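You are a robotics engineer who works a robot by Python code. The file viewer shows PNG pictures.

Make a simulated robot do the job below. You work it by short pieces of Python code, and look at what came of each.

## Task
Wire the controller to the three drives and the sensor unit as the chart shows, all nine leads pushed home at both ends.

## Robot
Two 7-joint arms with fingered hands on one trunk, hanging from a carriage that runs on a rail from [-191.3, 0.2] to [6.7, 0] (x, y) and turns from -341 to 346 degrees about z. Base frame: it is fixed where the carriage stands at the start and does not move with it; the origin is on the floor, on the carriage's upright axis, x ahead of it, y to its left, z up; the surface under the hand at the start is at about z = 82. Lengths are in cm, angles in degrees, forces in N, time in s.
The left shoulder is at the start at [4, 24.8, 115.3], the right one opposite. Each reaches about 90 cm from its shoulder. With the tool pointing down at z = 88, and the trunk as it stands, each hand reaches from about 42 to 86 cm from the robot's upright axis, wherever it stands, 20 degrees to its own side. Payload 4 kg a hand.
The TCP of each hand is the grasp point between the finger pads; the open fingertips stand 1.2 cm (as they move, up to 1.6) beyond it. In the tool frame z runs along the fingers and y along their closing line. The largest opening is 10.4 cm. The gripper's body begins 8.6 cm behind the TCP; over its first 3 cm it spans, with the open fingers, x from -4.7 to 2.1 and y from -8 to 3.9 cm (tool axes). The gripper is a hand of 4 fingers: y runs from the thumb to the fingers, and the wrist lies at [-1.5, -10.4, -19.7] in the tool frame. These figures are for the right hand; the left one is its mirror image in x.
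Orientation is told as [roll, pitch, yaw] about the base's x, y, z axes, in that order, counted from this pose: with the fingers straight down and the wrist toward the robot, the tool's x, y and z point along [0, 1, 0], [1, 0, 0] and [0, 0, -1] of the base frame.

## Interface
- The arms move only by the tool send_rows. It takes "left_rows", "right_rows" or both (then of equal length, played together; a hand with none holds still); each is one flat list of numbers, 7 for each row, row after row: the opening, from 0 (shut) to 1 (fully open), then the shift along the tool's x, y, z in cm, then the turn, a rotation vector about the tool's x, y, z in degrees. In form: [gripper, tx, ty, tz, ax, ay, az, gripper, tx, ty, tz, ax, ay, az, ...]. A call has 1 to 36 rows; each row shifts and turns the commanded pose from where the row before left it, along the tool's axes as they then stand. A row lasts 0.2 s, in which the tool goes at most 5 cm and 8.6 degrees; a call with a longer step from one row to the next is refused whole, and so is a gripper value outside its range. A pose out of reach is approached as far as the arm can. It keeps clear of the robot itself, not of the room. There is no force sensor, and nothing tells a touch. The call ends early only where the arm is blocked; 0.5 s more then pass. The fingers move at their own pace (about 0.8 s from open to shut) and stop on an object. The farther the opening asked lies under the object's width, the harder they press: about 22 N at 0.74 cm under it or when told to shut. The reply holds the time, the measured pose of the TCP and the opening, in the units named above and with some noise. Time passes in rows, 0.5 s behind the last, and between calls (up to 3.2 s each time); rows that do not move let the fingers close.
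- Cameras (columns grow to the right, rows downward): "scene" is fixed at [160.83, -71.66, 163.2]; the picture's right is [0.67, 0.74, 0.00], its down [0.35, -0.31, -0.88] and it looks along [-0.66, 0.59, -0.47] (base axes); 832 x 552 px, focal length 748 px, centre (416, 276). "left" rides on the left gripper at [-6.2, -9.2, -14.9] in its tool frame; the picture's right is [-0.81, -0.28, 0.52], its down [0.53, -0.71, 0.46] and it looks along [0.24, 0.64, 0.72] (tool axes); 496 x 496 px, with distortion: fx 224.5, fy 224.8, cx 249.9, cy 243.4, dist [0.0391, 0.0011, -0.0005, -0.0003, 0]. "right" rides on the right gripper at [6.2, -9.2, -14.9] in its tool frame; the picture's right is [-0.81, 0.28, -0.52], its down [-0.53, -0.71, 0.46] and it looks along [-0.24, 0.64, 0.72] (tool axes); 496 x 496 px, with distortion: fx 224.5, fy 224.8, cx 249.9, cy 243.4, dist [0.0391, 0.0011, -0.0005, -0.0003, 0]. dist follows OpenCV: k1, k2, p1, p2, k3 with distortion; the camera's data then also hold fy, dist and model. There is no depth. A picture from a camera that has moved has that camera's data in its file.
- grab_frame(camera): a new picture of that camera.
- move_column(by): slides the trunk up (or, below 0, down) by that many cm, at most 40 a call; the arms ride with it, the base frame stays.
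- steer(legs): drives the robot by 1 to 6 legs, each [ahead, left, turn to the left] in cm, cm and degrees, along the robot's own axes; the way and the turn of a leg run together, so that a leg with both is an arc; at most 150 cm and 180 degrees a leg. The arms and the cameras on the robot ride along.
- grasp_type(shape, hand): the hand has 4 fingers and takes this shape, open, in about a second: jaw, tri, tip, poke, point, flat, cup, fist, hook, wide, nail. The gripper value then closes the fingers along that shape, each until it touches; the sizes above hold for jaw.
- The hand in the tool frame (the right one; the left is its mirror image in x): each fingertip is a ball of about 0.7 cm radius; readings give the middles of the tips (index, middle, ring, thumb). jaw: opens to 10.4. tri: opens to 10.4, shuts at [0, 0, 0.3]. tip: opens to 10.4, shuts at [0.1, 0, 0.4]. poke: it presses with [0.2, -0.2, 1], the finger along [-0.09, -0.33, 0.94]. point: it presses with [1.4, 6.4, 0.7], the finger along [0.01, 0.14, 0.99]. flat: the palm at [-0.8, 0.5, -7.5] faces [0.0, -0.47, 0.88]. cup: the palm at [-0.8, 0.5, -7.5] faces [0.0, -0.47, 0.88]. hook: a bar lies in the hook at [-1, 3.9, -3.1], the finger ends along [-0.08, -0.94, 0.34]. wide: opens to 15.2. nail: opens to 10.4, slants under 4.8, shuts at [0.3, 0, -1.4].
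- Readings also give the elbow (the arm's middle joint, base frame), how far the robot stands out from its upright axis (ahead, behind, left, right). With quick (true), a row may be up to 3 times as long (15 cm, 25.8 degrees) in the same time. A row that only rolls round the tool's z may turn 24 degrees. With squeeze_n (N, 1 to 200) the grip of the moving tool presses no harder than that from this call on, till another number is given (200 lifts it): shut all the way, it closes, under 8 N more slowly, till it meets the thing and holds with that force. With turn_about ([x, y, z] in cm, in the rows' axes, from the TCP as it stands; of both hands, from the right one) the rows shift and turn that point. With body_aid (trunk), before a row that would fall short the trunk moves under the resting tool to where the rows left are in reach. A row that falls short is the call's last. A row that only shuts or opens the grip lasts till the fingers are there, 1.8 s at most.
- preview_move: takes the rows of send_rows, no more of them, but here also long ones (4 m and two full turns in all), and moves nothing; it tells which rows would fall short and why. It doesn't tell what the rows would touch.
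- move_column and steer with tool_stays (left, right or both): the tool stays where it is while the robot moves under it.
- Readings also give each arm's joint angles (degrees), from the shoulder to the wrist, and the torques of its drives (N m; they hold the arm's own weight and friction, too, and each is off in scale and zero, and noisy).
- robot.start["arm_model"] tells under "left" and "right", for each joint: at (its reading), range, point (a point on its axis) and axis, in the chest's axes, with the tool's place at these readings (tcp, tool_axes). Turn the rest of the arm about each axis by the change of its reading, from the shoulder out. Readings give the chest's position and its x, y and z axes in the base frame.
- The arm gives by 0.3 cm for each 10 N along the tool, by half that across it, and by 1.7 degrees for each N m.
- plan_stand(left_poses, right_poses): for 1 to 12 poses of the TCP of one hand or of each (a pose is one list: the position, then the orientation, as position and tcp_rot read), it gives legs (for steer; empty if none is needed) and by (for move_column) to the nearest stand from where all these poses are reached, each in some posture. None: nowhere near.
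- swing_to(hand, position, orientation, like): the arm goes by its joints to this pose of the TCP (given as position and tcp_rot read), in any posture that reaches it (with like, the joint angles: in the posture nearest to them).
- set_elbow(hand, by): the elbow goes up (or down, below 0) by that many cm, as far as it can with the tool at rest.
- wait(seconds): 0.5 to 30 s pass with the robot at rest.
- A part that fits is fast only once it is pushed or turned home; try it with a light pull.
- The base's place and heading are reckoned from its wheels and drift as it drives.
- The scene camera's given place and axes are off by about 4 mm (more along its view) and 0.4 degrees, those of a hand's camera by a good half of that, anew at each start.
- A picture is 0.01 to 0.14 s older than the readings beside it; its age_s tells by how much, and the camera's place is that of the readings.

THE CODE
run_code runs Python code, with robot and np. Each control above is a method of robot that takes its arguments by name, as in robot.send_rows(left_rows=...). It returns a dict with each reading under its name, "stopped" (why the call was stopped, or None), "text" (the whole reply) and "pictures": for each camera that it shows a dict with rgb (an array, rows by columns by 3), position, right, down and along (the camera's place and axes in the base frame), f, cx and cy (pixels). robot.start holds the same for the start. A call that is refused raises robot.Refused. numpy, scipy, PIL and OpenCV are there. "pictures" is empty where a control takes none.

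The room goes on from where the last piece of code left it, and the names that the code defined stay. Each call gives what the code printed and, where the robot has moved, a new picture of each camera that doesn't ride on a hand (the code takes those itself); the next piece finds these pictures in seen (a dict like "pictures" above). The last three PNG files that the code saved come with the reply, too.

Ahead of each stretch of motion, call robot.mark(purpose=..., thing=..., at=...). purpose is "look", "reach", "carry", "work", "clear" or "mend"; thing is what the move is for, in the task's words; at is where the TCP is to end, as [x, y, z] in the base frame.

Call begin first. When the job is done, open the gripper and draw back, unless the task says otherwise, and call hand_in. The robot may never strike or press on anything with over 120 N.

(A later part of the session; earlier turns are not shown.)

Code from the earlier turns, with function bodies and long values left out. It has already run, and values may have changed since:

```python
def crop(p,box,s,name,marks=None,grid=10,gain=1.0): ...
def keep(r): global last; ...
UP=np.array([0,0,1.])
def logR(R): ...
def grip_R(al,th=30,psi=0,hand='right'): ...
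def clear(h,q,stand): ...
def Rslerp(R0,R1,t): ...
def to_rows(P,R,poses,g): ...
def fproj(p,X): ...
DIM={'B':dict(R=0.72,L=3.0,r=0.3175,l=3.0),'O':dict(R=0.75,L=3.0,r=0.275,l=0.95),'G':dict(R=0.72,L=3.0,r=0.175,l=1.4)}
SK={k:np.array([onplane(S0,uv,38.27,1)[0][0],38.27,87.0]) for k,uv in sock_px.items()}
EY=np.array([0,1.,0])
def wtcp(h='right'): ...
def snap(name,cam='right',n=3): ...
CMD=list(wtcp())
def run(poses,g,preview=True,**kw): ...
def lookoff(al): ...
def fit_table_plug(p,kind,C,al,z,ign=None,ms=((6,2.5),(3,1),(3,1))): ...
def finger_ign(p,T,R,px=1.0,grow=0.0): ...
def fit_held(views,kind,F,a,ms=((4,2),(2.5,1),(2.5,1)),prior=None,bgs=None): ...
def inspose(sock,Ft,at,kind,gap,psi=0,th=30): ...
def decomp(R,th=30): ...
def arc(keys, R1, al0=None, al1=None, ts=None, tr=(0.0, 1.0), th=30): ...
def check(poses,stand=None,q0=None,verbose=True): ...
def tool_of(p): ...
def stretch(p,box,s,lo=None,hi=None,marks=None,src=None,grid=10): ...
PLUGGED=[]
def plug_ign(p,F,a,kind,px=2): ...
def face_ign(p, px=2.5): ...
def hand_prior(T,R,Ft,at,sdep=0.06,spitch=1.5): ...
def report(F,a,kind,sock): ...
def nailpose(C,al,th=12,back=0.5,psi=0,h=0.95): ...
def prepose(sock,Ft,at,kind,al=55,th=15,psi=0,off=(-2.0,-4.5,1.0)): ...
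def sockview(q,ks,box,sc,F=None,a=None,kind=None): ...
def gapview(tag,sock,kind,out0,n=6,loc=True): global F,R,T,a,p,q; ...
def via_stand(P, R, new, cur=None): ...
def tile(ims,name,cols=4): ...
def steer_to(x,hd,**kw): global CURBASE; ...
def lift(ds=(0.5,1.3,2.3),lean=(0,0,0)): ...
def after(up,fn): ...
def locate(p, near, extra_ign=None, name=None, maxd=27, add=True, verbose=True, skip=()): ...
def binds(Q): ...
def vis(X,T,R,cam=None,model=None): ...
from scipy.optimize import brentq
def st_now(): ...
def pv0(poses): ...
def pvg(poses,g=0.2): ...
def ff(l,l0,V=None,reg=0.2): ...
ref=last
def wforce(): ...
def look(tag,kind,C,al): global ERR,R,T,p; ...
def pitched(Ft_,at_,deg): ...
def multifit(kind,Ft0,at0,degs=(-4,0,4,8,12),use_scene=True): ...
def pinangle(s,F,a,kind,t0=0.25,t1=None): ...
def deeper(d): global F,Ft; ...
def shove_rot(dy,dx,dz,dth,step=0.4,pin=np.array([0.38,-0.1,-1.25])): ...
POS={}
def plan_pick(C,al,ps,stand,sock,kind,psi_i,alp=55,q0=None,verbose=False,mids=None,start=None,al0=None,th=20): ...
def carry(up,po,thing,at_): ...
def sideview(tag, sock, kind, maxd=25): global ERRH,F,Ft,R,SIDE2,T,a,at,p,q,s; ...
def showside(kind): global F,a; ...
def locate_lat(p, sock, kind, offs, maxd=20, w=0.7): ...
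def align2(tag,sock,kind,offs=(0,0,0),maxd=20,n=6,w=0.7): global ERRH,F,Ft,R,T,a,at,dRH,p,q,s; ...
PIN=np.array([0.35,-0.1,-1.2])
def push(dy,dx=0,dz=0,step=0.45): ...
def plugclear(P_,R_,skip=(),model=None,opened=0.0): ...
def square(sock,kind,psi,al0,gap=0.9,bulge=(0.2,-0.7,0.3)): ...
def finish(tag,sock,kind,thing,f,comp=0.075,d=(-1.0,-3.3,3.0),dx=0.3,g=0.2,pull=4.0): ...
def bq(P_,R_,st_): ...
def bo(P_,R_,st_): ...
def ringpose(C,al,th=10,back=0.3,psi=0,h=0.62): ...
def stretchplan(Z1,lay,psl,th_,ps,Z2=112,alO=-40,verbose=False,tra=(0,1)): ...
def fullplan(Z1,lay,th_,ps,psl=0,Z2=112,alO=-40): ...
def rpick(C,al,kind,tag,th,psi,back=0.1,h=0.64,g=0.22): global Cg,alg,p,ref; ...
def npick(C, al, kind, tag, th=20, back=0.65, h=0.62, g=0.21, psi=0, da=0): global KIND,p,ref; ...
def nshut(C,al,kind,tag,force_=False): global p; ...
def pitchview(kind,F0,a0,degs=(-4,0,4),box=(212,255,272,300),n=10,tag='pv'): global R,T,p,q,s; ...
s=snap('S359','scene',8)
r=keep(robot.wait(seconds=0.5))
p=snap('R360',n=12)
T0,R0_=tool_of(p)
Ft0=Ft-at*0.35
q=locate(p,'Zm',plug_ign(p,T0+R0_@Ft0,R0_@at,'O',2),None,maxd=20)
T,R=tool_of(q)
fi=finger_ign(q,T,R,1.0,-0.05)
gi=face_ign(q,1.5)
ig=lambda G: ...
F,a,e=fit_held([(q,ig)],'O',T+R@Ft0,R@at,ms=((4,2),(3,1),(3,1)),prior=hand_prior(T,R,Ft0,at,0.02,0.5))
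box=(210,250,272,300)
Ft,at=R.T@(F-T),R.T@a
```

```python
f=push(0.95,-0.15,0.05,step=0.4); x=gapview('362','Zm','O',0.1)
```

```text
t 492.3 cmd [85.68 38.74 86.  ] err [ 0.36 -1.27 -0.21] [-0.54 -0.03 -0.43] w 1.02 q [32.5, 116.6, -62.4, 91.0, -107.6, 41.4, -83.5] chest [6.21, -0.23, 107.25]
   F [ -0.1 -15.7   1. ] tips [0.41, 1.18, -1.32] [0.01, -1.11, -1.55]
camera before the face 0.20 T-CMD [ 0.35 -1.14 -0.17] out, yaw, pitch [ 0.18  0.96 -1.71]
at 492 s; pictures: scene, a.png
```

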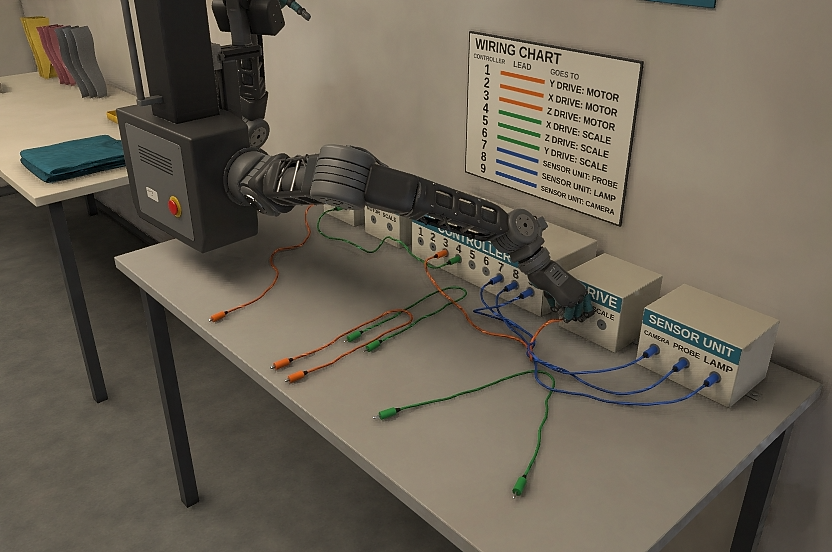

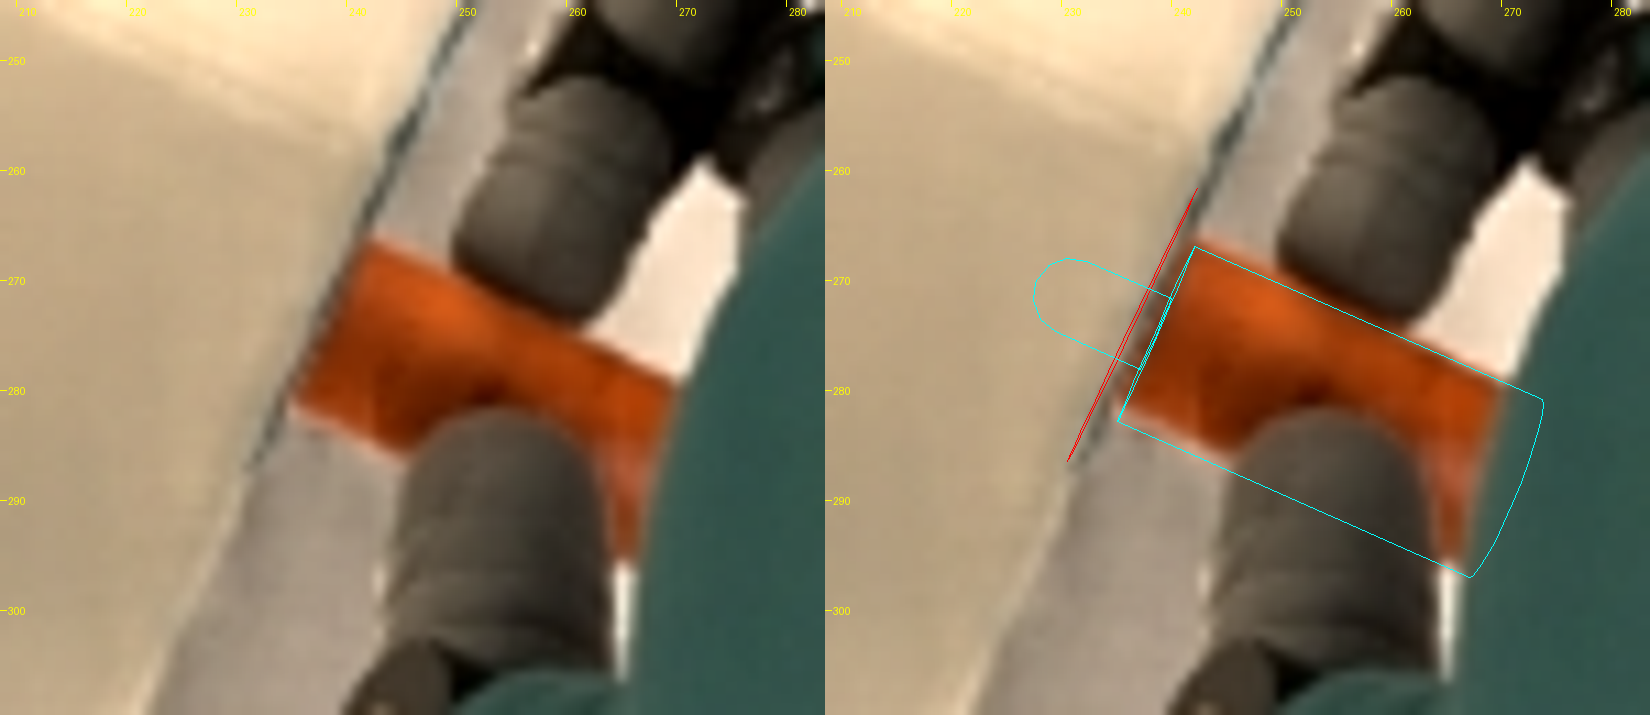

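```python
y0=wtcp()[0][1]; f=push(0.25,-0.04,0.0); print('advanced',wtcp()[0][1]-y0)
finish('363','Zm','O','third orange lead, plug in the Z drive MOTOR socket',f,comp=0.08,d=(-0.5,-3.0,3.2),dx=0.42)
```

```text
t 492.9 cmd [85.64 38.99 86.  ] err [ 0.54 -1.16 -0.26] [-0.43 -0.12 -0.73] w 1.01 q [34.0, 115.8, -62.7, 90.7, -108.4, 42.7, -83.7] chest [6.2, -0.26, 107.28]
   F [ -0.8 -18.8   0.9] tips [0.41, 1.18, -1.32] [-0.02, -1.08, -1.71]
advanced 0.3599822081042703
t 493.7 cmd [86.06 37.17 86.  ] err [ 0.    0.27 -0.16] [0.15 0.22 0.07] w 0.95 q [34.3, 117.2, -64.4, 91.4, -107.2, 40.3, -84.4] chest [6.17, 0.06, 107.31]
   F [ 2.4  5.4 -4.2] tips [0.41, 1.18, -1.32] [0.13, -1.14, -1.58]
t 495.5 cmd [85.56 34.17 89.2 ] err [ 0.31  0.09 -0.29] [ 0.06  0.01 -0.03] w 2.06 q [36.1, 124.3, -66.4, 95.9, -102.8, 39.3, -87.7] chest [6.09, 0.0, 107.17]
located on ['9*', 'Zs', 'cam*'] dropped [] shift [-0.08  0.11  0.14  0.   -0.01 -0.11] sd [0.01 0.02 0.03] res [0.22 0.15 0.64]
camera before the face 3.59 T-CMD [ 0.15  0.25 -0.17] out, yaw, pitch [ 0.12  4.07 -0.1 ]
['7', '4', 'Xs', '8', 'Xm', 'lamp', 'probe', 'cam', '9', '3']
at 496 s; pictures: scene, a.png
```

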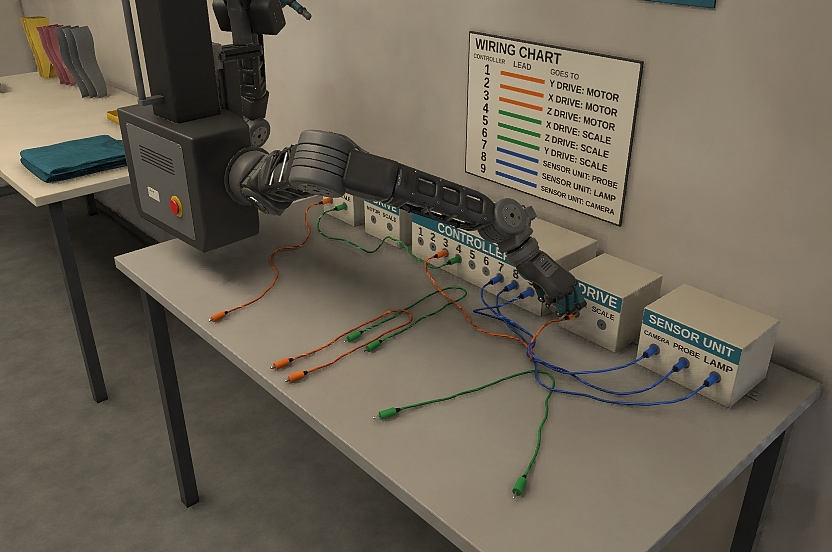

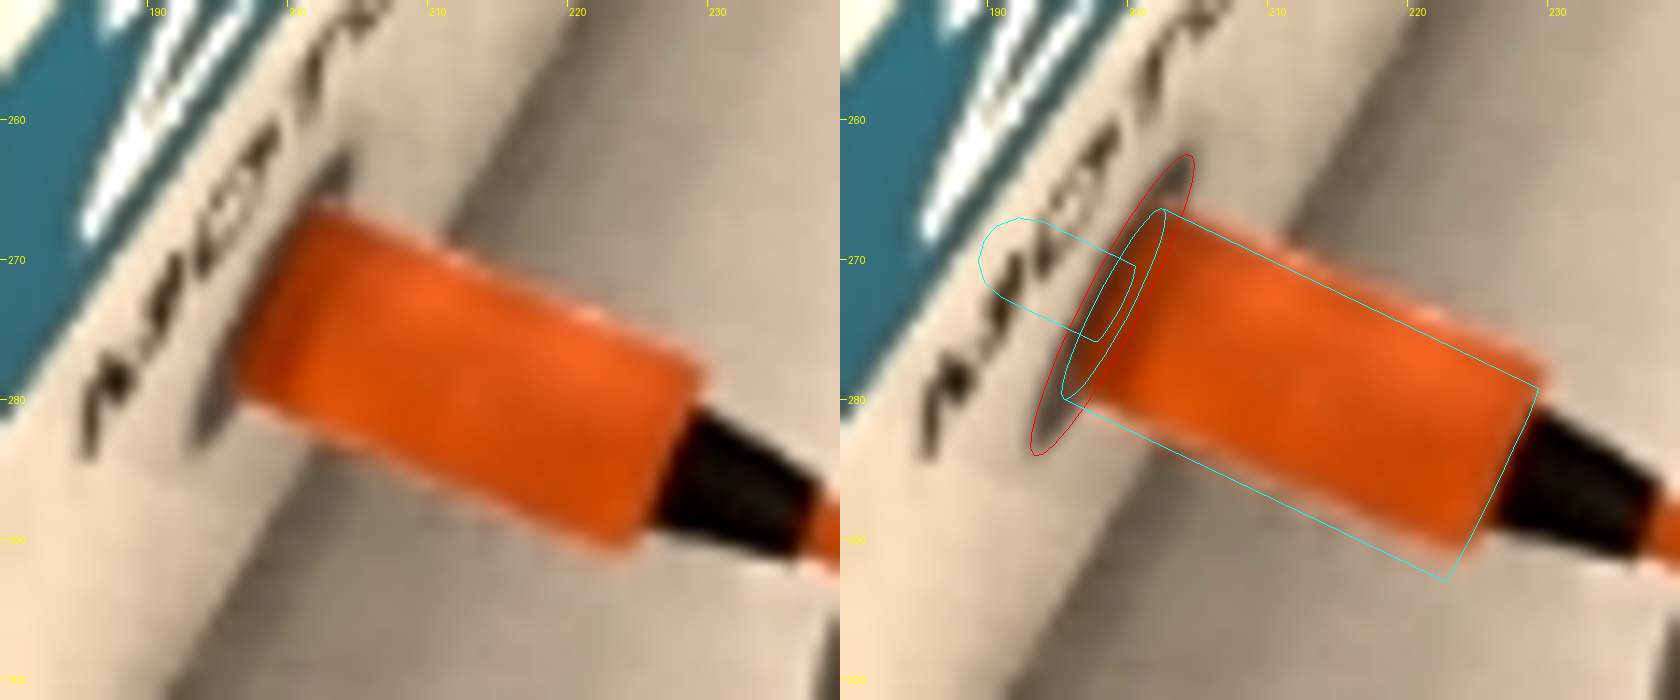

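```python
if 'Zm' not in PLUGGED: PLUGGED.append('Zm')
s=snap('S364','scene',20)
for k in ('G3a','G3b'):
    C,al,e=fit_table_plug(s,'G',*POS[k],82.39); POS[k]=(C,al); print(k,C,al,e)
crop(s,(450,290,640,430),9,'a.png',gain=1.3)
```

```text
G3a [81.12 -6.46 82.39] -104.35767193525011 4.537599489790922
G3b [107.96  -3.02  82.39] -67.77063668075311 4.8646787301528365
at 496 s; pictures: a.png
```

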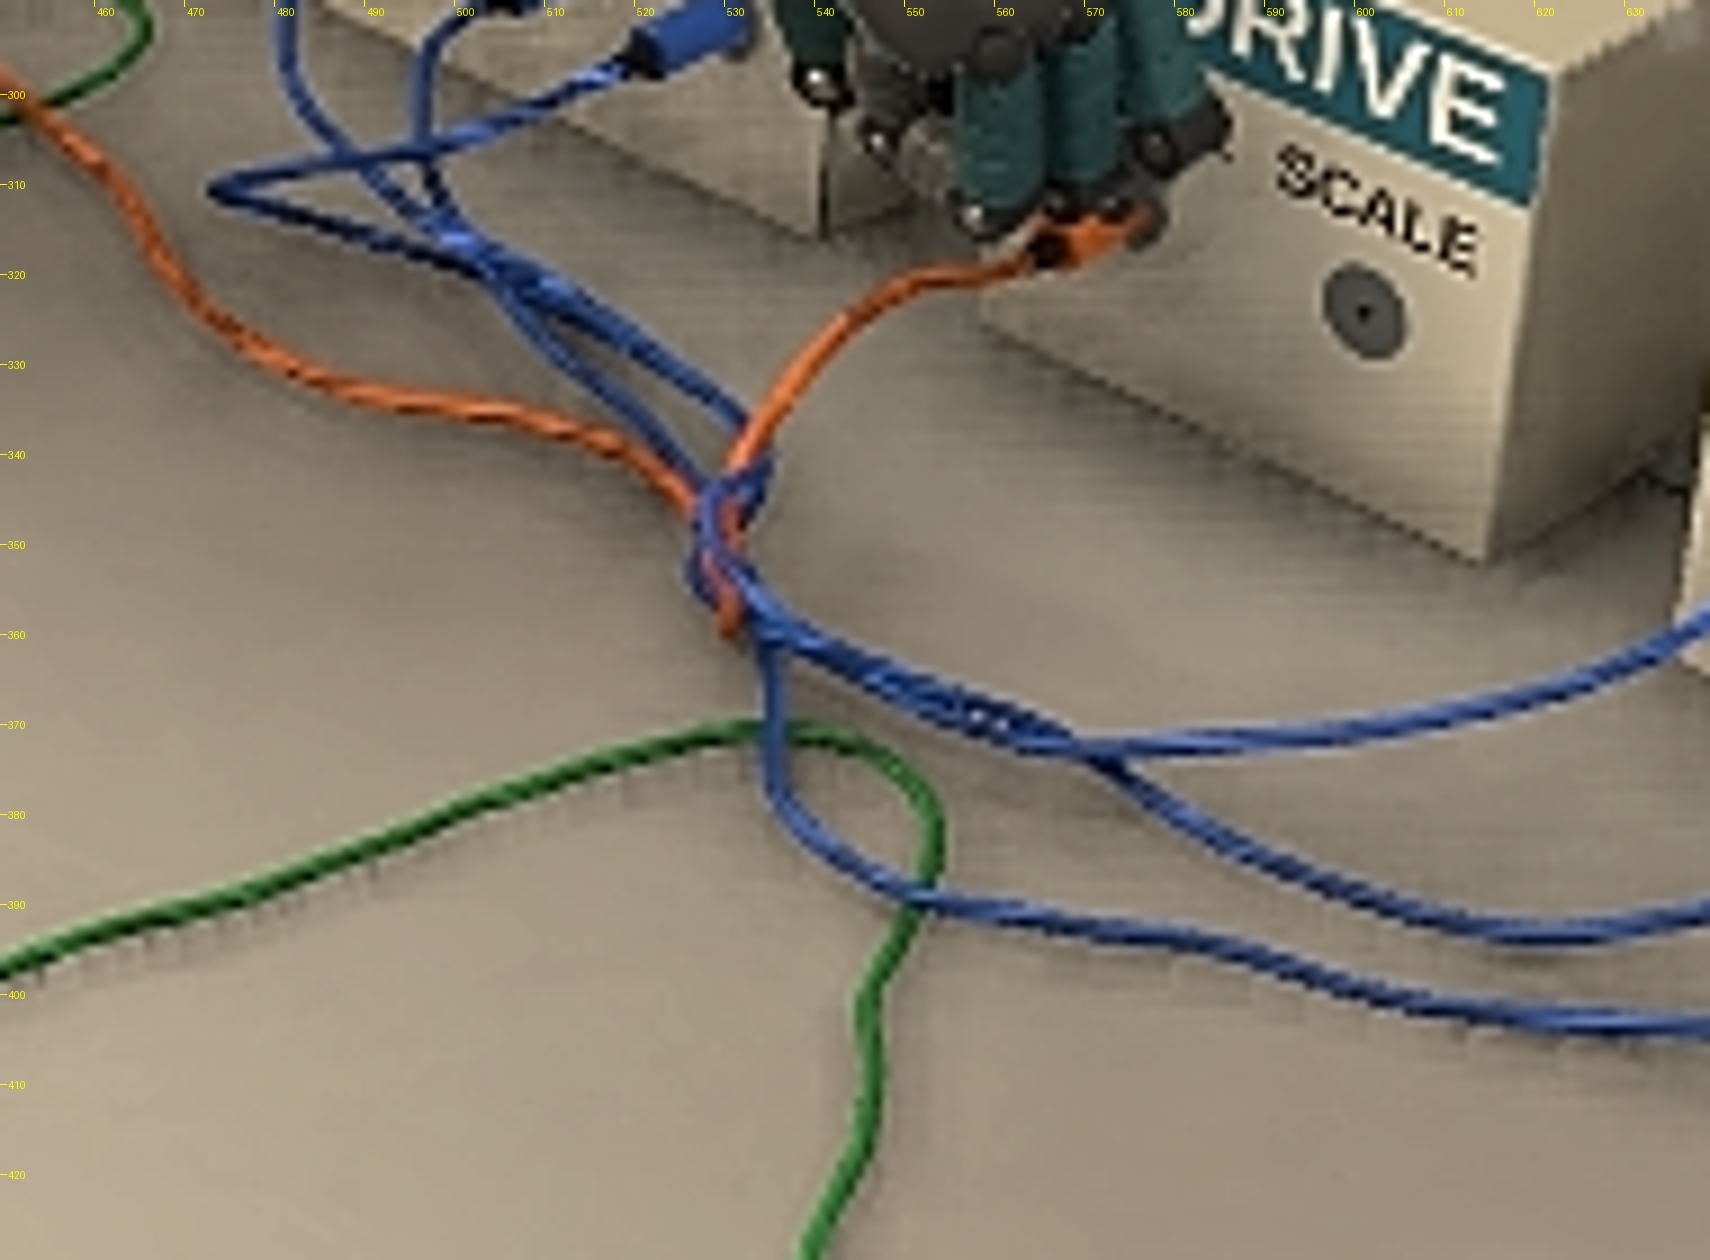

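```python
hs=(50,57,64,71,78); zs=(116,121,126,131)
Fg=np.array([2.0,-0.05,-0.3]); ag=np.array([0.95,0,0.31]); ag/=np.linalg.norm(ag)
def tabl(nm,P_,R_,x0=6.35,hs=hs,zs=zs):
    print(nm,hs)
    for z_ in zs: print('  ',z_,' '.join(bo(P_,R_,(x0,h,z_)) for h in hs))
C,al=POS['G3a']; tabl('G3a',*nailpose(C,al,20,back=0.6,psi=-4,h=0.62))
tabl('drag (37,14) al-70',np.array([37,14,88.]),grip_R(-70,20,0))
tabl('drag (38,22) al-20',np.array([38,22,88.]),grip_R(-20,20,0))
for ps in (-6,-10,-14): Ph,Rh=inspose('5',Fg,ag,'G',-1.4,ps,20); print(ps,plugclear(Ph,Rh),plugclear(Ph,Rh,opened=0.5))
tabl('5',*inspose('5',Fg,ag,'G',0.3,-12,20))
tabl('G3b 99',*nailpose(np.array([99,-1,82.39]),-15,20,back=0.6,psi=-5,h=0.62))
tabl('G3b 95',*nailpose(np.array([95,0,82.39]),-15,20,back=0.6,psi=-5,h=0.62))
tabl('Zs',*inspose('Zs',Fg,ag,'G',-2.5,0,20)); Ph,Rh=inspose('Zs',Fg,ag,'G',-1.4,0,20); print(plugclear(Ph,Rh,opened=0.6))
```

```text
G3a (50, 57, 64, 71, 78)
   116  10(j6)  14(j6)  15(j6)  22(j6)  29(j6)
   121    --    16(j6)  19(j3)  21(j6)  27(j6)
   126    --      --    14(j4)  23(j4)  26(j6)
   131    --      --      --      --      --  
drag (37,14) al-70 (50, 57, 64, 71, 78)
   116  31(j4)  25(j4)  19(j4)  13(j4)   8(j4)
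   121  34(j6)  28(j4)  22(j4)  17(j4)  11(j4)
   126  34(j3)  33(j4)  27(j4)  21(j4)  16(j4)
   131  34(j6)  36(j3)  33(j4)  27(j4)  23(j4)
drag (38,22) al-20 (50, 57, 64, 71, 78)
   116  21(j3)  21(j6)  22(j3)  20(j3)  20(j4)
   121  22(j6)  23(j3)  22(j6)  23(j6)  23(j4)
   126  22(j3)  23(j6)  24(j6)  26(j6)  26(j3)
   131  23(j6)  25(j6)  26(j3)  26(j3)  27(j3)
-6 (0.06, '4', 3) (-0.14, '4', 3)
-10 (0.3, '4', 3) (0.14, '4', 3)
-14 (0.55, '4', 3) (0.42, '4', 3)
5 (50, 57, 64, 71, 78)
   116  40(j3)  36(j4)  29(j4)  23(j4)  18(j4)
   121  35(j5)  34(j3)  32(j5)  27(j4)  21(j4)
   126  33(j5)  30(j5)  28(j3)  26(j5)  22(j5)
   131  29(j3)  27(j5)  24(j5)  22(j5)  19(j5)
G3b 99 (50, 57, 64, 71, 78)
   116    --      --    20(j4)  30(j4)  34(j6)
   121    --      --      --    19(j4)  27(j4)
   126    --      --      --      --     3(j4)
   131    --      --      --      --      --  
G3b 95 (50, 57, 64, 71, 78)
   116  12(j4)  29(j6)  29(j3)  28(j6)  42(j6)
   121    --    21(j4)  34(j6)  35(j6)  39(j3)
   126    --      --    21(j4)  32(j4)  37(j4)
   131    --      --      --    12(j4)  22(j4)
Zs (50, 57, 64, 71, 78)
   116    --    10(j4)  33(j4)  45(j4)  45(j5)
   121    --      --    26(j4)  40(j4)  43(j5)
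   126    --      --    10(j4)  31(j4)  41(j4)
   131    --      --      --    15(j4)  31(j4)
(0.97, 'Zm', 4)
at 496 s; pictures: none, as the robot has not moved
```

```python
C,al=POS['G3a']; PS=-5; Pk,Rk=nailpose(C,al,20,back=0.6,psi=PS,h=0.62); Pl=Pk+lookoff(al)+UP*1.5; Rl=grip_R(al,20,-7)
st=st_now(); st1=(st[0],72.0,121.0); P1,R1=via_stand(CMD[0],CMD[1],st,st1); print(P1,decomp(R1,20)[0])
po=after([(P1,R1)],lambda:arc([(P1+Pl)/2+[-2,0,0],Pl],Rl,al0=74,al1=al,th=20)); tail=[(Pk+UP*2,Rk),(Pk,Rk)]
c,Q=check(po+tail,st1); print(binds(Q)); po0=[via_stand(P_,R_,st1,st) for P_,R_ in po+tail]; t_=pvg(po0,0.21); print(t_)
if 'every' in t_:
    robot.mark(purpose='reach',thing='near plug of the third green lead',at=[float(v) for v in Pk])
    r=keep(robot.move_column(by=float(121-st[2]))); CMD[:]=wtcp(); r=steer_to(6.35,72.0)
    po=arc([(CMD[0]+Pl)/2+[-2,0,0],Pl],Rl,al0=74,al1=al,th=20); t_=pvg(po+tail,0.21); print(t_)
    if 'every' in t_:
        r=run(po,0.21); print(np.round(clear('right',np.array(last['right_joint angles']),st_now()),1)); C1,al1=look('365','G',C,al)
```

```text
[ 92.51   3.69 103.03] 73.11736215191635
n 25 cost 1215 margin 7 clear arm/hand/trunk [12.27 -0.11 22.24] other arm 42.7 end q [ -7.  82. -21.  46. -67.  99.  47.]
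j6@20:7
every row is in reach
499.4 None [6.5, 0.1, 72.2] [6.15, 0.04, 121.03] tcp [ 92.84   4.   102.75] q [36.6, 124.3, -66.4, 95.9, -102.8, 39.7, -87.9]
every row is in reach
t 504.4 cmd [83.44 -3.6  86.01] err [-0.02 -0.07 -0.08] [-0.07  0.12 -0.06] w 2.23 q [22.5, 86.2, -50.1, 46.5, -64.9, 102.3, 49.1] chest [6.17, 0.04, 120.99]
[17.7  4.9 25.4]
ERR [-0.09 -0.08  0.  ] [81.25 -6.54 82.39] al -104.7 rms 4.3 moved [ 0.13 -0.08  0.  ]
at 504 s; pictures: scene, a.png
```

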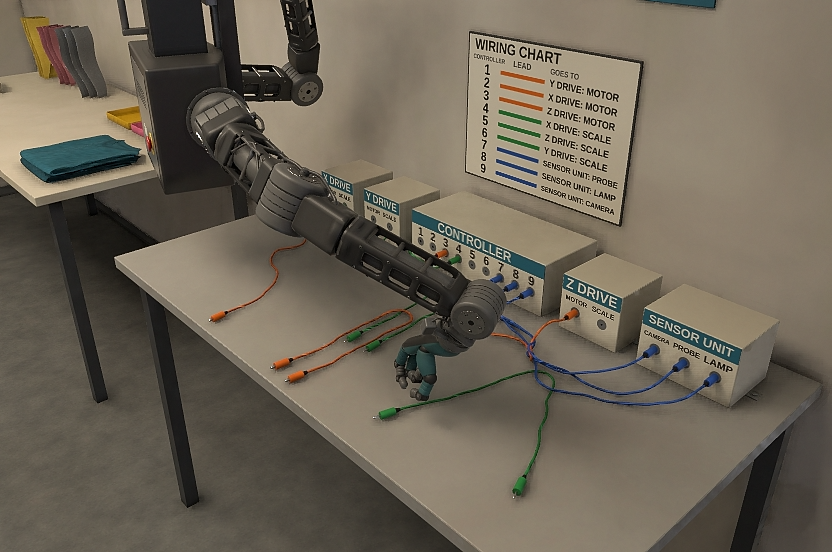

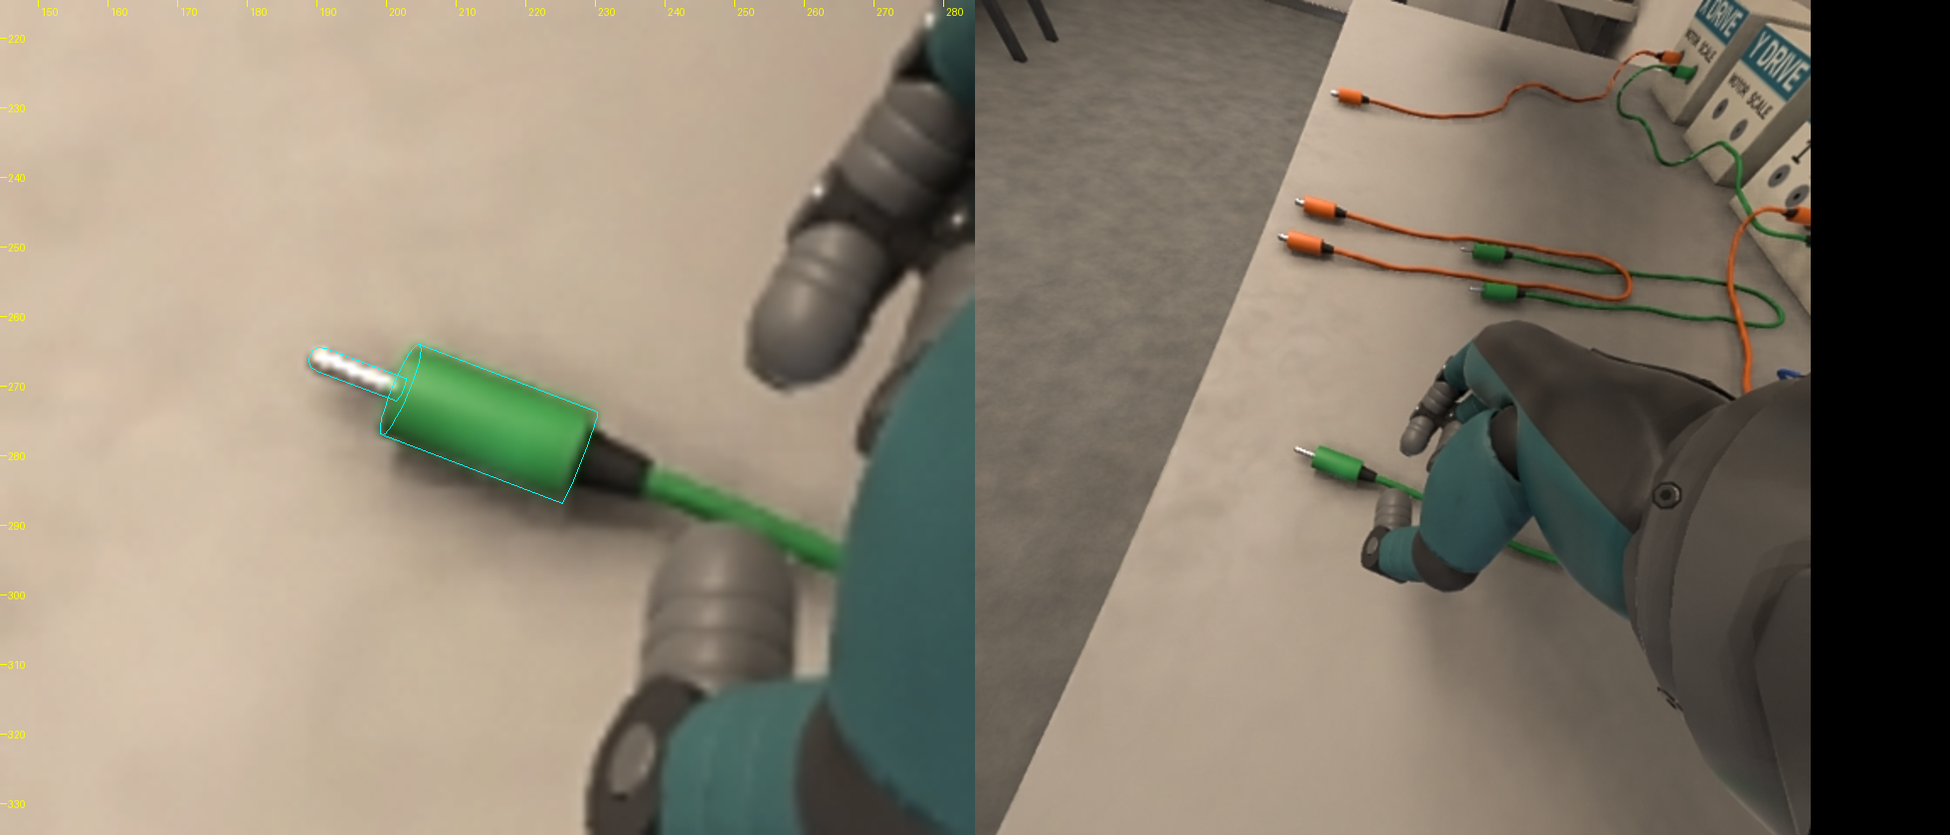

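```python
ok=npick(C1,al1,'G','366',back=0.6,psi=PS,h=0.64); print(ok)
Pk,Rk=CMD[0].copy(),CMD[1].copy(); up=lift(lean=(-0.2,0.1,0)); st=st_now()
Pp,Rp=prepose('5',Ft,at,'G',al=55,th=20,psi=-10,off=(0.3,-3.8,3.0))
for W,alw,psw in (((44,22,97),-30,-5),((44,22,95),-45,-5),((43,20,94),-55,-5),((44,24,95),-20,-10)):
    W=np.array(W,float); Rw=grip_R(alw,20,psw)
    A=after(up,lambda:arc([Pk+[-2,2,7],np.array([66,9,96.]),W],Rw,al0=al1,al1=alw,tr=(0.05,1),th=20))
    B=after([(W,Rw)],lambda:arc([(W+Pp)/2+[-0.5,1,0.5],Pp],Rp,al0=alw,al1=55,th=20))
    Pi,Ri=inspose('5',Ft,at,'G',0.8,-12,20); I=[(Pp+(Pi-Pp)*t,Rslerp(Rp,Ri,t)) for t in (0.25,0.5,0.75,1)]+[(Pi+EY*3,Ri)]
    c,Q=check(up+A+B+I); print(W,alw,binds(Q),len(A),len(B),pv0(up[-1:]+A+B+I),min(plugclear(*x_) for x_ in A+B))
```

```text
t 505.8 cmd [81.46 -6.14 80.92] err [-0.07 -0.22  0.38] [-0.02  0.32 -0.22] w 2.35 q [15.6, 85.4, -54.1, 46.4, -57.2, 96.4, 45.2] chest [6.2, 0.03, 121.01]
on the table F [-4.95  1.01  8.99] pinch behind the front 2.03 lateral 0.02 above 0.50, plug turned -0.1, rms 3.3
shut 506.9 1.38 [ 0.38  1.23 -1.61] [ 0.27 -1.21 -1.62]
on the table [ 2.1   0.03 -0.5 ] [ 0.94 -0.02  0.35] 3.8
True
n 33 cost 2947 margin 7 clear arm/hand/trunk [ 8.43  0.41 19.46] other arm 38.8 end q [ -55.  132.   17.  115. -125.   49.  -19.]
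[44. 22. 97.] -30 j1@22:7 13 12 every row is in reach (2.82, '4', 3)
n 35 cost 3422 margin 6 clear arm/hand/trunk [ 8.43  0.41 18.78] other arm 40.5 end q [ -55.  132.   17.  115. -125.   49.  -19.]
[44. 22. 95.] -45 j2@21:6 13 14 every row is in reach (2.82, '4', 3)
n 36 cost 2309 margin 6 clear arm/hand/trunk [ 8.43  0.41 19.49] other arm 42.1 end q [  94.   69. -121.  115. -134.   68.  -37.]
[43. 20. 94.] -55 j6@11:6 13 15 every row is in reach (2.82, '4', 3)
n 32 cost 3041 margin 7 clear arm/hand/trunk [ 8.43  0.41 19.45] other arm 38.5 end q [ -55.  132.   17.  115. -125.   49.  -19.]
[44. 24. 95.] -20 j1@20:7 13 11 every row is in reach (2.82, '4', 3)
at 507 s; pictures: scene, b.png
```

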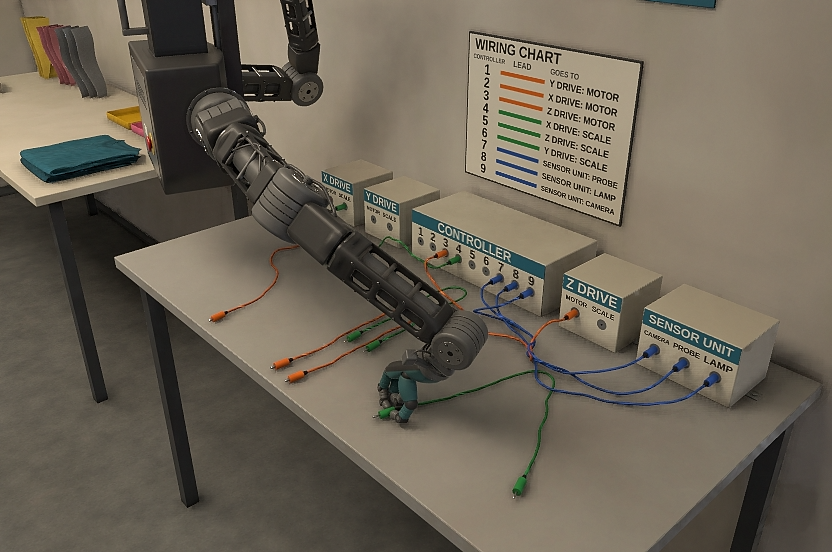

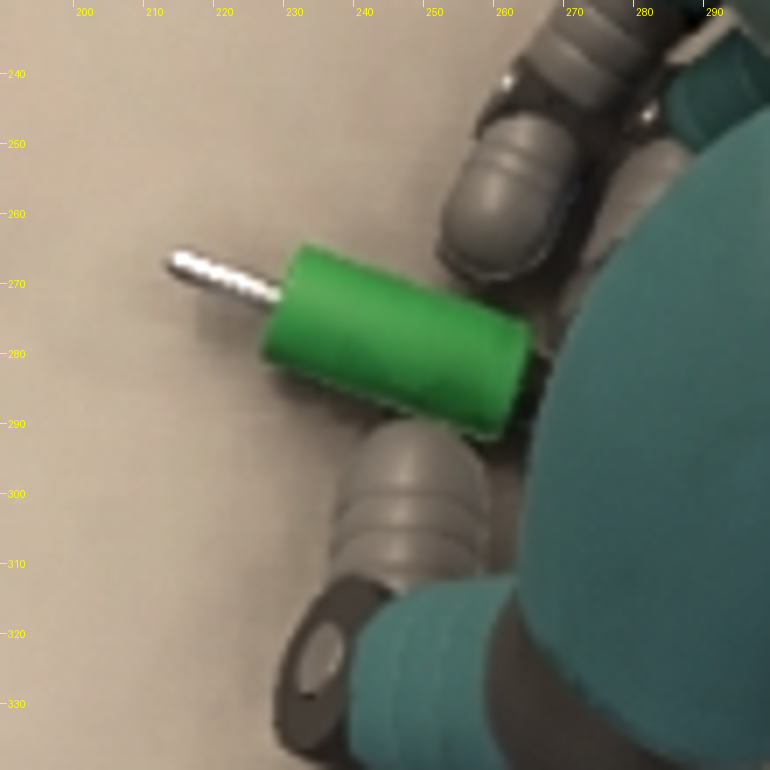

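```python
W=np.array([44,21,94.5]); alw=-42; Rw=grip_R(alw,20,-6)
A=after(up,lambda:arc([Pk+[-2,2,7],np.array([66,8,95.]),W],Rw,al0=al1,al1=alw,tr=(0.05,1),th=20))
B=after([(W,Rw)],lambda:arc([(W+Pp)/2+[-0.5,1,0.5],Pp],Rp,al0=alw,al1=55,th=20))
t_=pv0(up[-1:]+A+B+I); print(t_)
if 'every' in t_:
    ok=carry(up,A,'third green lead, plug to controller socket 5, drawing its far end into reach',[57.3,37,86]); q_=np.array(last['right_joint angles']); print(ok,np.round(clear('right',q_,st_now()),1),last['right_elbow'])
    s=snap('S367','scene',8); stretch(s,(260,230,640,520),4,grid=20).save('a.png')
```

```text
every row is in reach
t 507.9 cmd [81.26 -6.04 83.22] err [-0.16 -0.22  0.16] [-0.15 -0.17 -0.22] w 1.02 q [14.6, 89.5, -54.5, 51.2, -54.7, 95.8, 46.7] chest [6.18, 0.03, 120.99]
[0.34, 1.22, -1.38] [0.15, -1.25, -1.64]
t 511.0 cmd [44.  21.  94.5] err [-0.12 -0.02  0.06] [-0.    0.   -0.51] w 0.96 q [56.2, 61.6, -63.9, 119.4, -75.6, 115.3, 93.7] chest [6.12, 0.04, 120.91]
[0.5, 1.09, -1.48] [0.35, -1.22, -1.48]
True [14.3 12.1 20.3] [61.95, 2.75, 112.1]
at 511 s; pictures: scene, a.png
```

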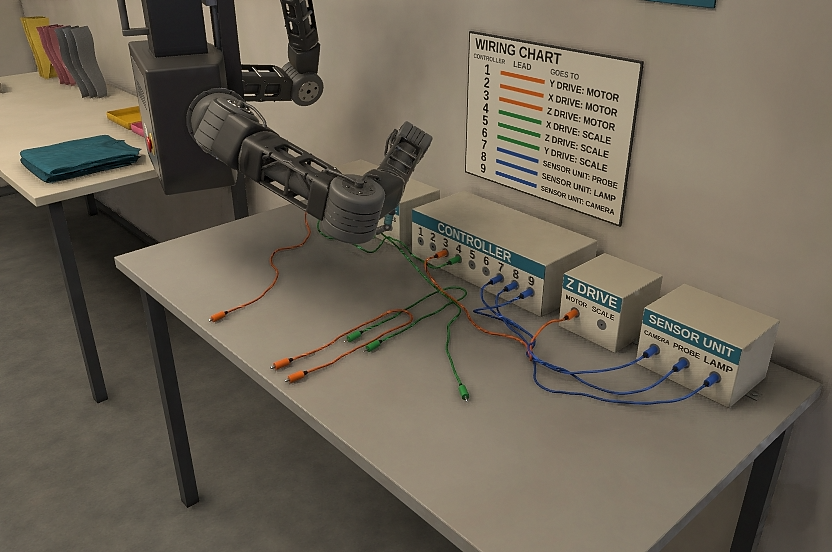

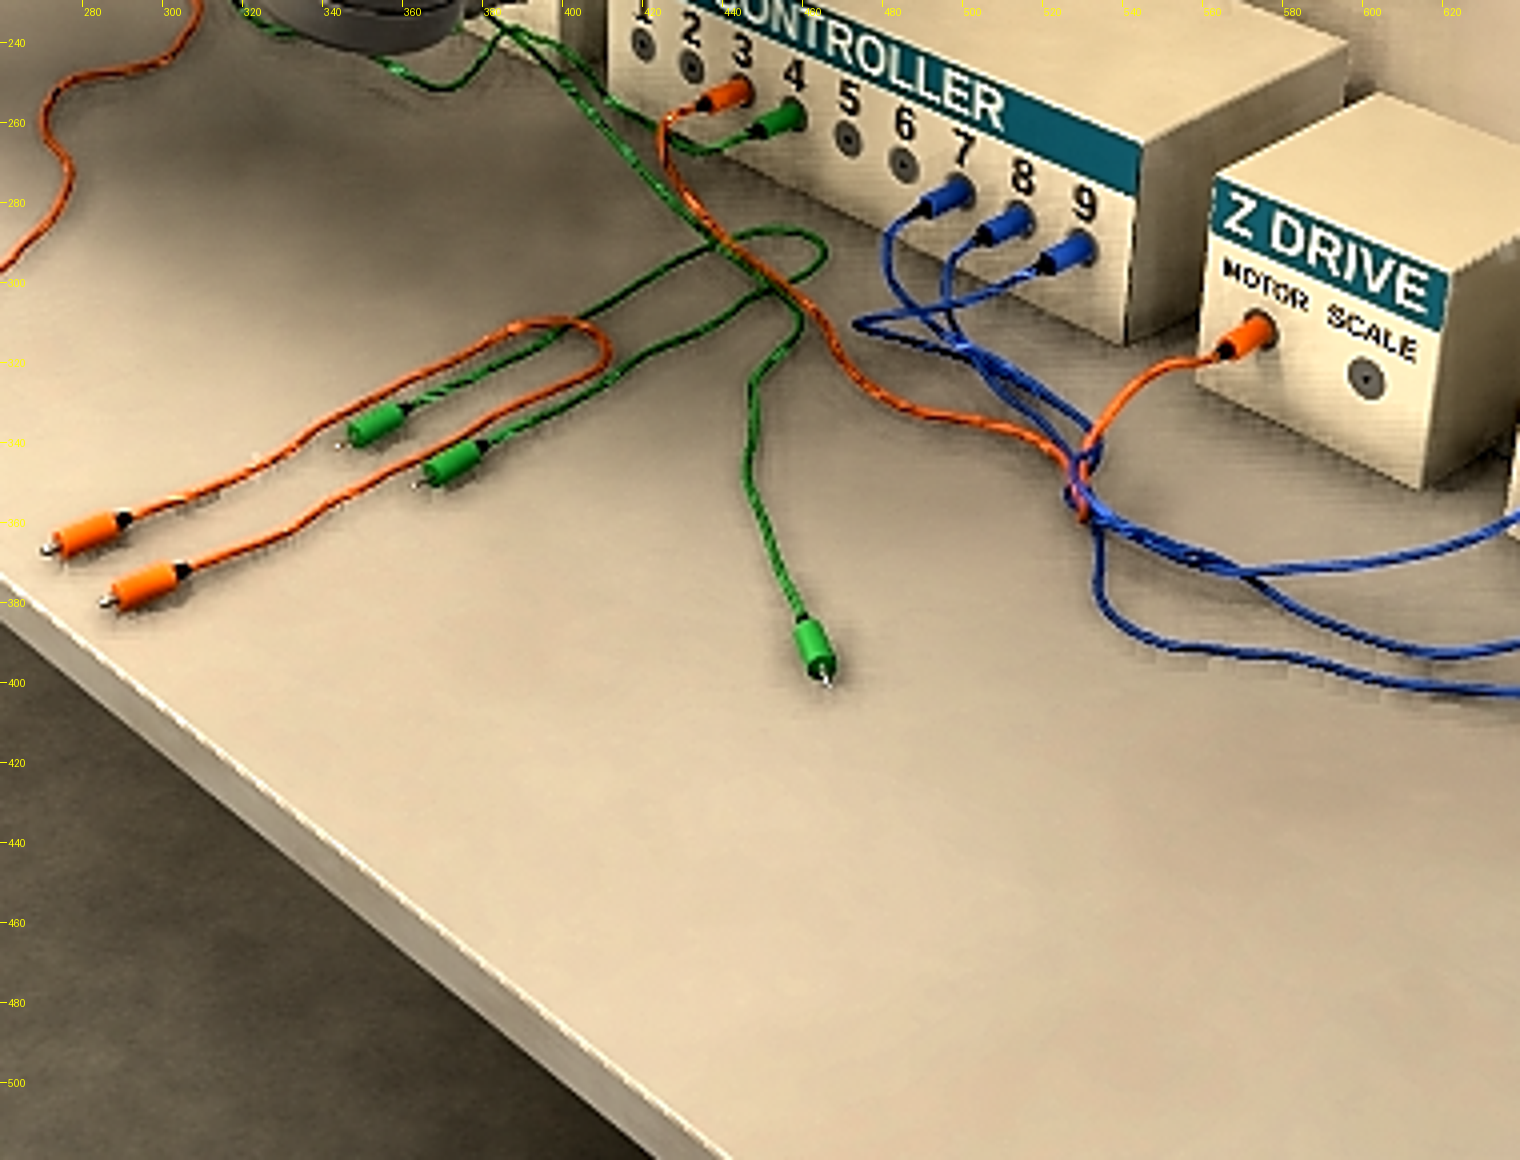

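```python
B=arc([(W+Pp)/2+[-0.5,1,0.0],Pp],Rp,al0=alw,al1=55,th=20)
c,Q=check(B+I); t_=robot.preview_move(right_rows=to_rows(CMD[0],CMD[1],B+I,0))['text']; print(binds(Q),t_[:200],min(plugclear(*x_) for x_ in B),'vis',vis(Pp+Rp@(Ft+at*0.7),Pp,Rp))
if 'every' in t_:
    r=run(B,0); print(last['right_fingertips'][0],last['right_fingertips'][3],last['right_elbow'],np.round(clear('right',np.array(last['right_joint angles']),st_now()),1)); sideview('368','5','G')
```

```text
n 18 cost 1604 margin 4 clear arm/hand/trunk [ 8.43  0.78 20.84] other arm 41.8 end q [  95.   69. -121.  115. -134.   68.  -37.]
j6@0:4 every row is in reach
right fingertips at the last pose, as now bent (base frame): [[58.3, 37.8, 86.9], [57.7, 35.1, 90.8], [57.5, 33.3, 90.9], [56.0, 37.7, 87.3]] (2.82, '4', 3) vis 1.596532769607428
t 514.2 cmd [55.51 32.57 88.56] err [ 0.12 -0.06  0.07] [-0.05  0.03 -0.26] w 0.97 q [93.2, 65.4, -115.6, 120.3, -123.4, 93.5, -3.3] chest [6.06, 0.01, 121.15]
[0.39, 1.13, -1.48] [0.34, -1.32, -1.5] [62.96, 2.56, 120.74] [10.3  4.4 23.3]
located on ['3*', '4*', '5', '6', '7*', '8*', '9*'] dropped [] shift [ 0.14 -0.02 -0.03 -0.    0.01 -0.08] sd [0.02 0.01 0.04] res [0.41 0.52 0.29 0.23 0.5  0.46 0.47]
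was [ 2.1   0.03 -0.5 ] [ 0.94 -0.02  0.35] hand only [ 2.09 -0.19 -0.48] [0.94 0.01 0.35]
   -5 [ 2.13 -0.15 -0.38] [ 0.96 -0.04  0.29] 4.984 [461.4 257.1]
   0 [ 2.15 -0.17 -0.4 ] [ 0.97 -0.08  0.25] 4.995 [461.4 256.6]
   5 [ 2.04 -0.04 -0.22] [ 0.96 -0.04  0.29] 5.080 [461.3 258.1]
   10 [ 2.16 -0.18 -0.41] [ 0.97 -0.08  0.24] 5.084 [461.4 256.5]
T-CMD [0.05 0.04 0.08] took 0
at 514 s; pictures: scene, a.png
```

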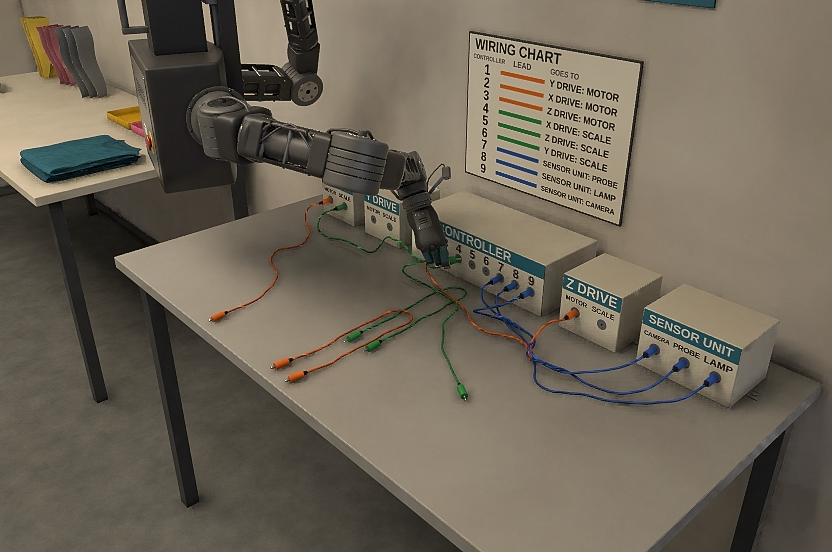

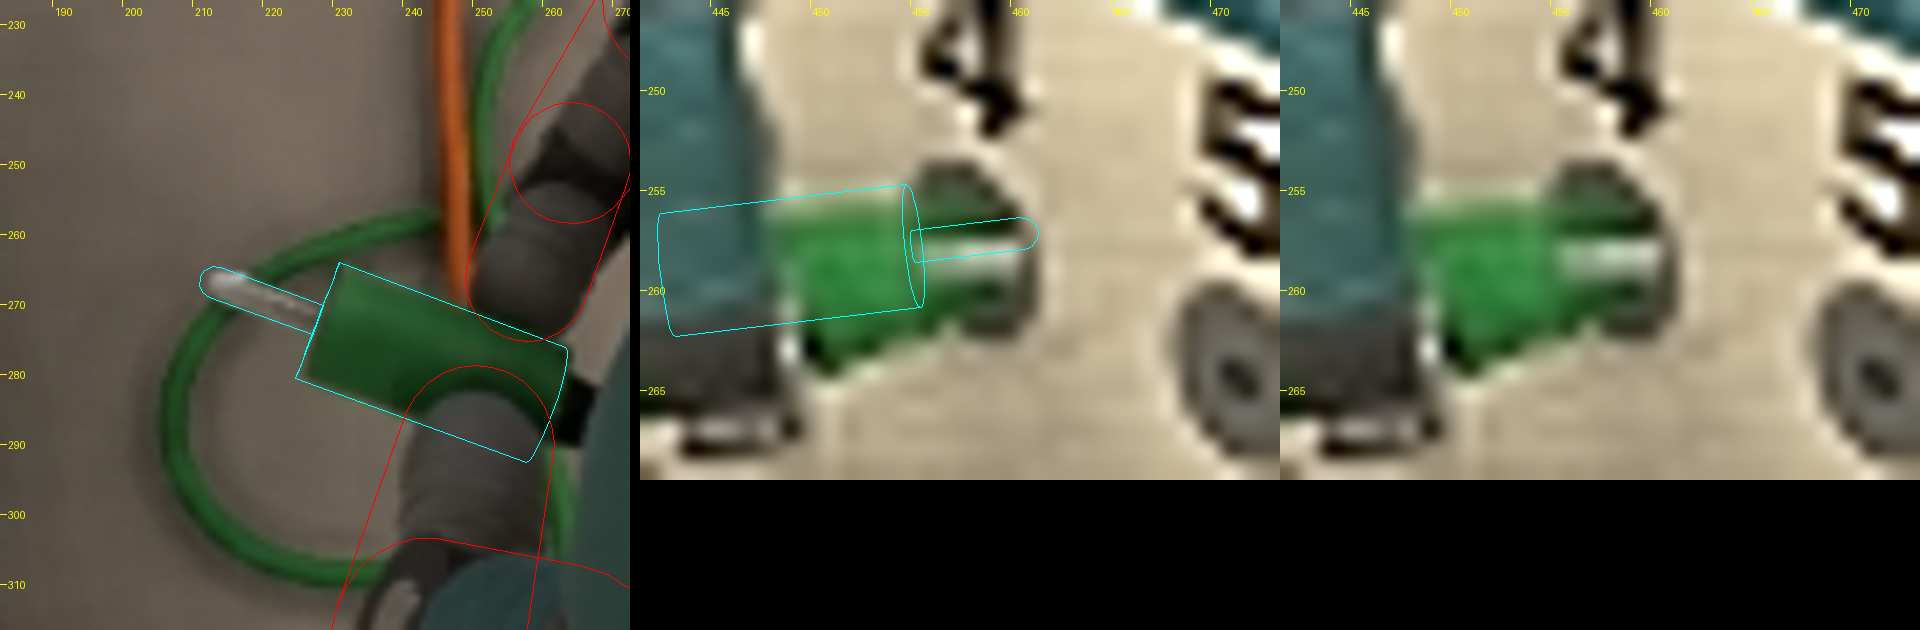

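```python
s=snap('S369','scene',30); Y=s['flt'].min(2)
for x_ in range(455,462):
    col=Y[255:263,x_]; w_=np.maximum(col-np.sort(col)[3],0); print(x_,col.round(),'centre %.2f'%((w_*np.arange(255,263)).sum()/max(w_.sum(),1e-6)))
def slide_to(F,a,kind,yF,yT):
    # slide front and tip along the hand camera's lines of sight till the scene rows match
    l=DIM[kind]['l']; out=[]
    for X,y_ in ((F,yF),(F+a*l,yT)):
        v=X-q['position']; v/=np.linalg.norm(v); t=brentq(lambda t:fproj(s,X+v*t)[0][1]-y_,-2,2); out.append(X+v*t)
    a2=(out[1]-out[0]); print('pin length',np.linalg.norm(a2)); return out[0],a2/np.linalg.norm(a2)
o=multifit('G',np.array([2.06,-0.1,-0.35]),np.array([0.94,0.0,0.34]),degs=(-4,0,4))
```

```text
455 [49. 38. 28. 39. 31. 27. 25. 27.] centre 256.22
456 [26. 31. 17. 63. 54. 28. 16. 19.] centre 258.30
457 [31. 27. 15. 65. 58. 23. 16. 54.] centre 259.29
458 [29. 27. 10. 87. 62. 19. 22. 22.] centre 258.07
459 [21. 26.  5. 85. 58. 11. 28. 17.] centre 258.41
460 [80. 18. 15. 88. 61. 29. 27. 22.] centre 257.20
461 [86. 80. 55. 44. 29. 27. 31. 62.] centre 256.70
-4 [ 1.94  0.02 -0.15] [0.91 0.04 0.4 ] rms 4.764 scene [[454.8, 259.3], [461.1, 259.5]] ang 1.8
0 [ 2.01 -0.03 -0.22] [ 0.94 -0.01  0.34] rms 4.842 scene [[455.0, 258.8], [461.2, 258.5]] ang -3.0
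4 [ 2.14 -0.17 -0.41] [ 0.96 -0.05  0.27] rms 5.028 scene [[455.2, 257.7], [461.4, 256.8]] ang -7.7
at 514 s; pictures: none, as the robot has not moved
```

```python
F,a=slide_to(T+R@o[1][0],R@o[1][1],'G',258.55,258.3); Ft,at=R.T@(F-T),R.T@a; print(Ft,at)
for ps in (-8,-10,-12): Ph,Rh=inspose('5',Ft,at,'G',-1.4,ps,20); print(ps,plugclear(Ph,Rh),plugclear(Ph,Rh,opened=0.5))
r=square('5','G',-12,55,bulge=(0.5,-0.7,0.6))
if r is not None: d=align2('370','5','G',w=0)
```

```text
pin length 1.3973432782527075
[ 2.02 -0.07 -0.28] [0.94 0.   0.35]
-8 (0.13, '4', 3) (-0.06, '4', 3)
-10 (0.25, '4', 3) (0.08, '4', 3)
-12 (0.37, '4', 3) (0.22, '4', 3)
n 6 cost 166 margin 18 clear arm/hand/trunk [10.65  3.84 23.51] other arm 42.7 end q [ 101.   74. -129.  120. -137.   66.  -37.]
tip before the face [3.5, 3.1, 2.5, 1.9, 1.2, 0.9] fingers to seated plugs [2.81, 2.51, 2.0, 1.42, 0.94, 0.7]
t 515.9 cmd [57.08 34.69 85.69] err [-0.08 -0.11  0.06] [-0.01 -0.14  0.06] w 0.97 q [92.0, 75.3, -118.9, 119.8, -137.5, 68.2, -39.0] chest [6.06, 0.02, 121.15]
[0.39, 1.13, -1.48] [0.34, -1.32, -1.5]
located on ['5', '6', '7*', '8*', '9*'] dropped ['3*', '4*'] shift [ 0.12  0.02 -0.05 -0.   -0.    0.32] sd [0.02 0.01 0.04] res [0.01 0.18 0.44 0.41 0.2 ]
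along the sight: reading minus located -0.08
was [ 2.02 -0.07 -0.28] [0.94 0.   0.35]
now [ 2.02 -0.08 -0.28] [0.94 0.   0.35] 2.8 T-CMD [-0.01  0.08  0.09]
tip-socket [-0.11 -0.86  0.01] yaw 0.6 pitch 0.1
at 516 s; pictures: scene, a.png
```

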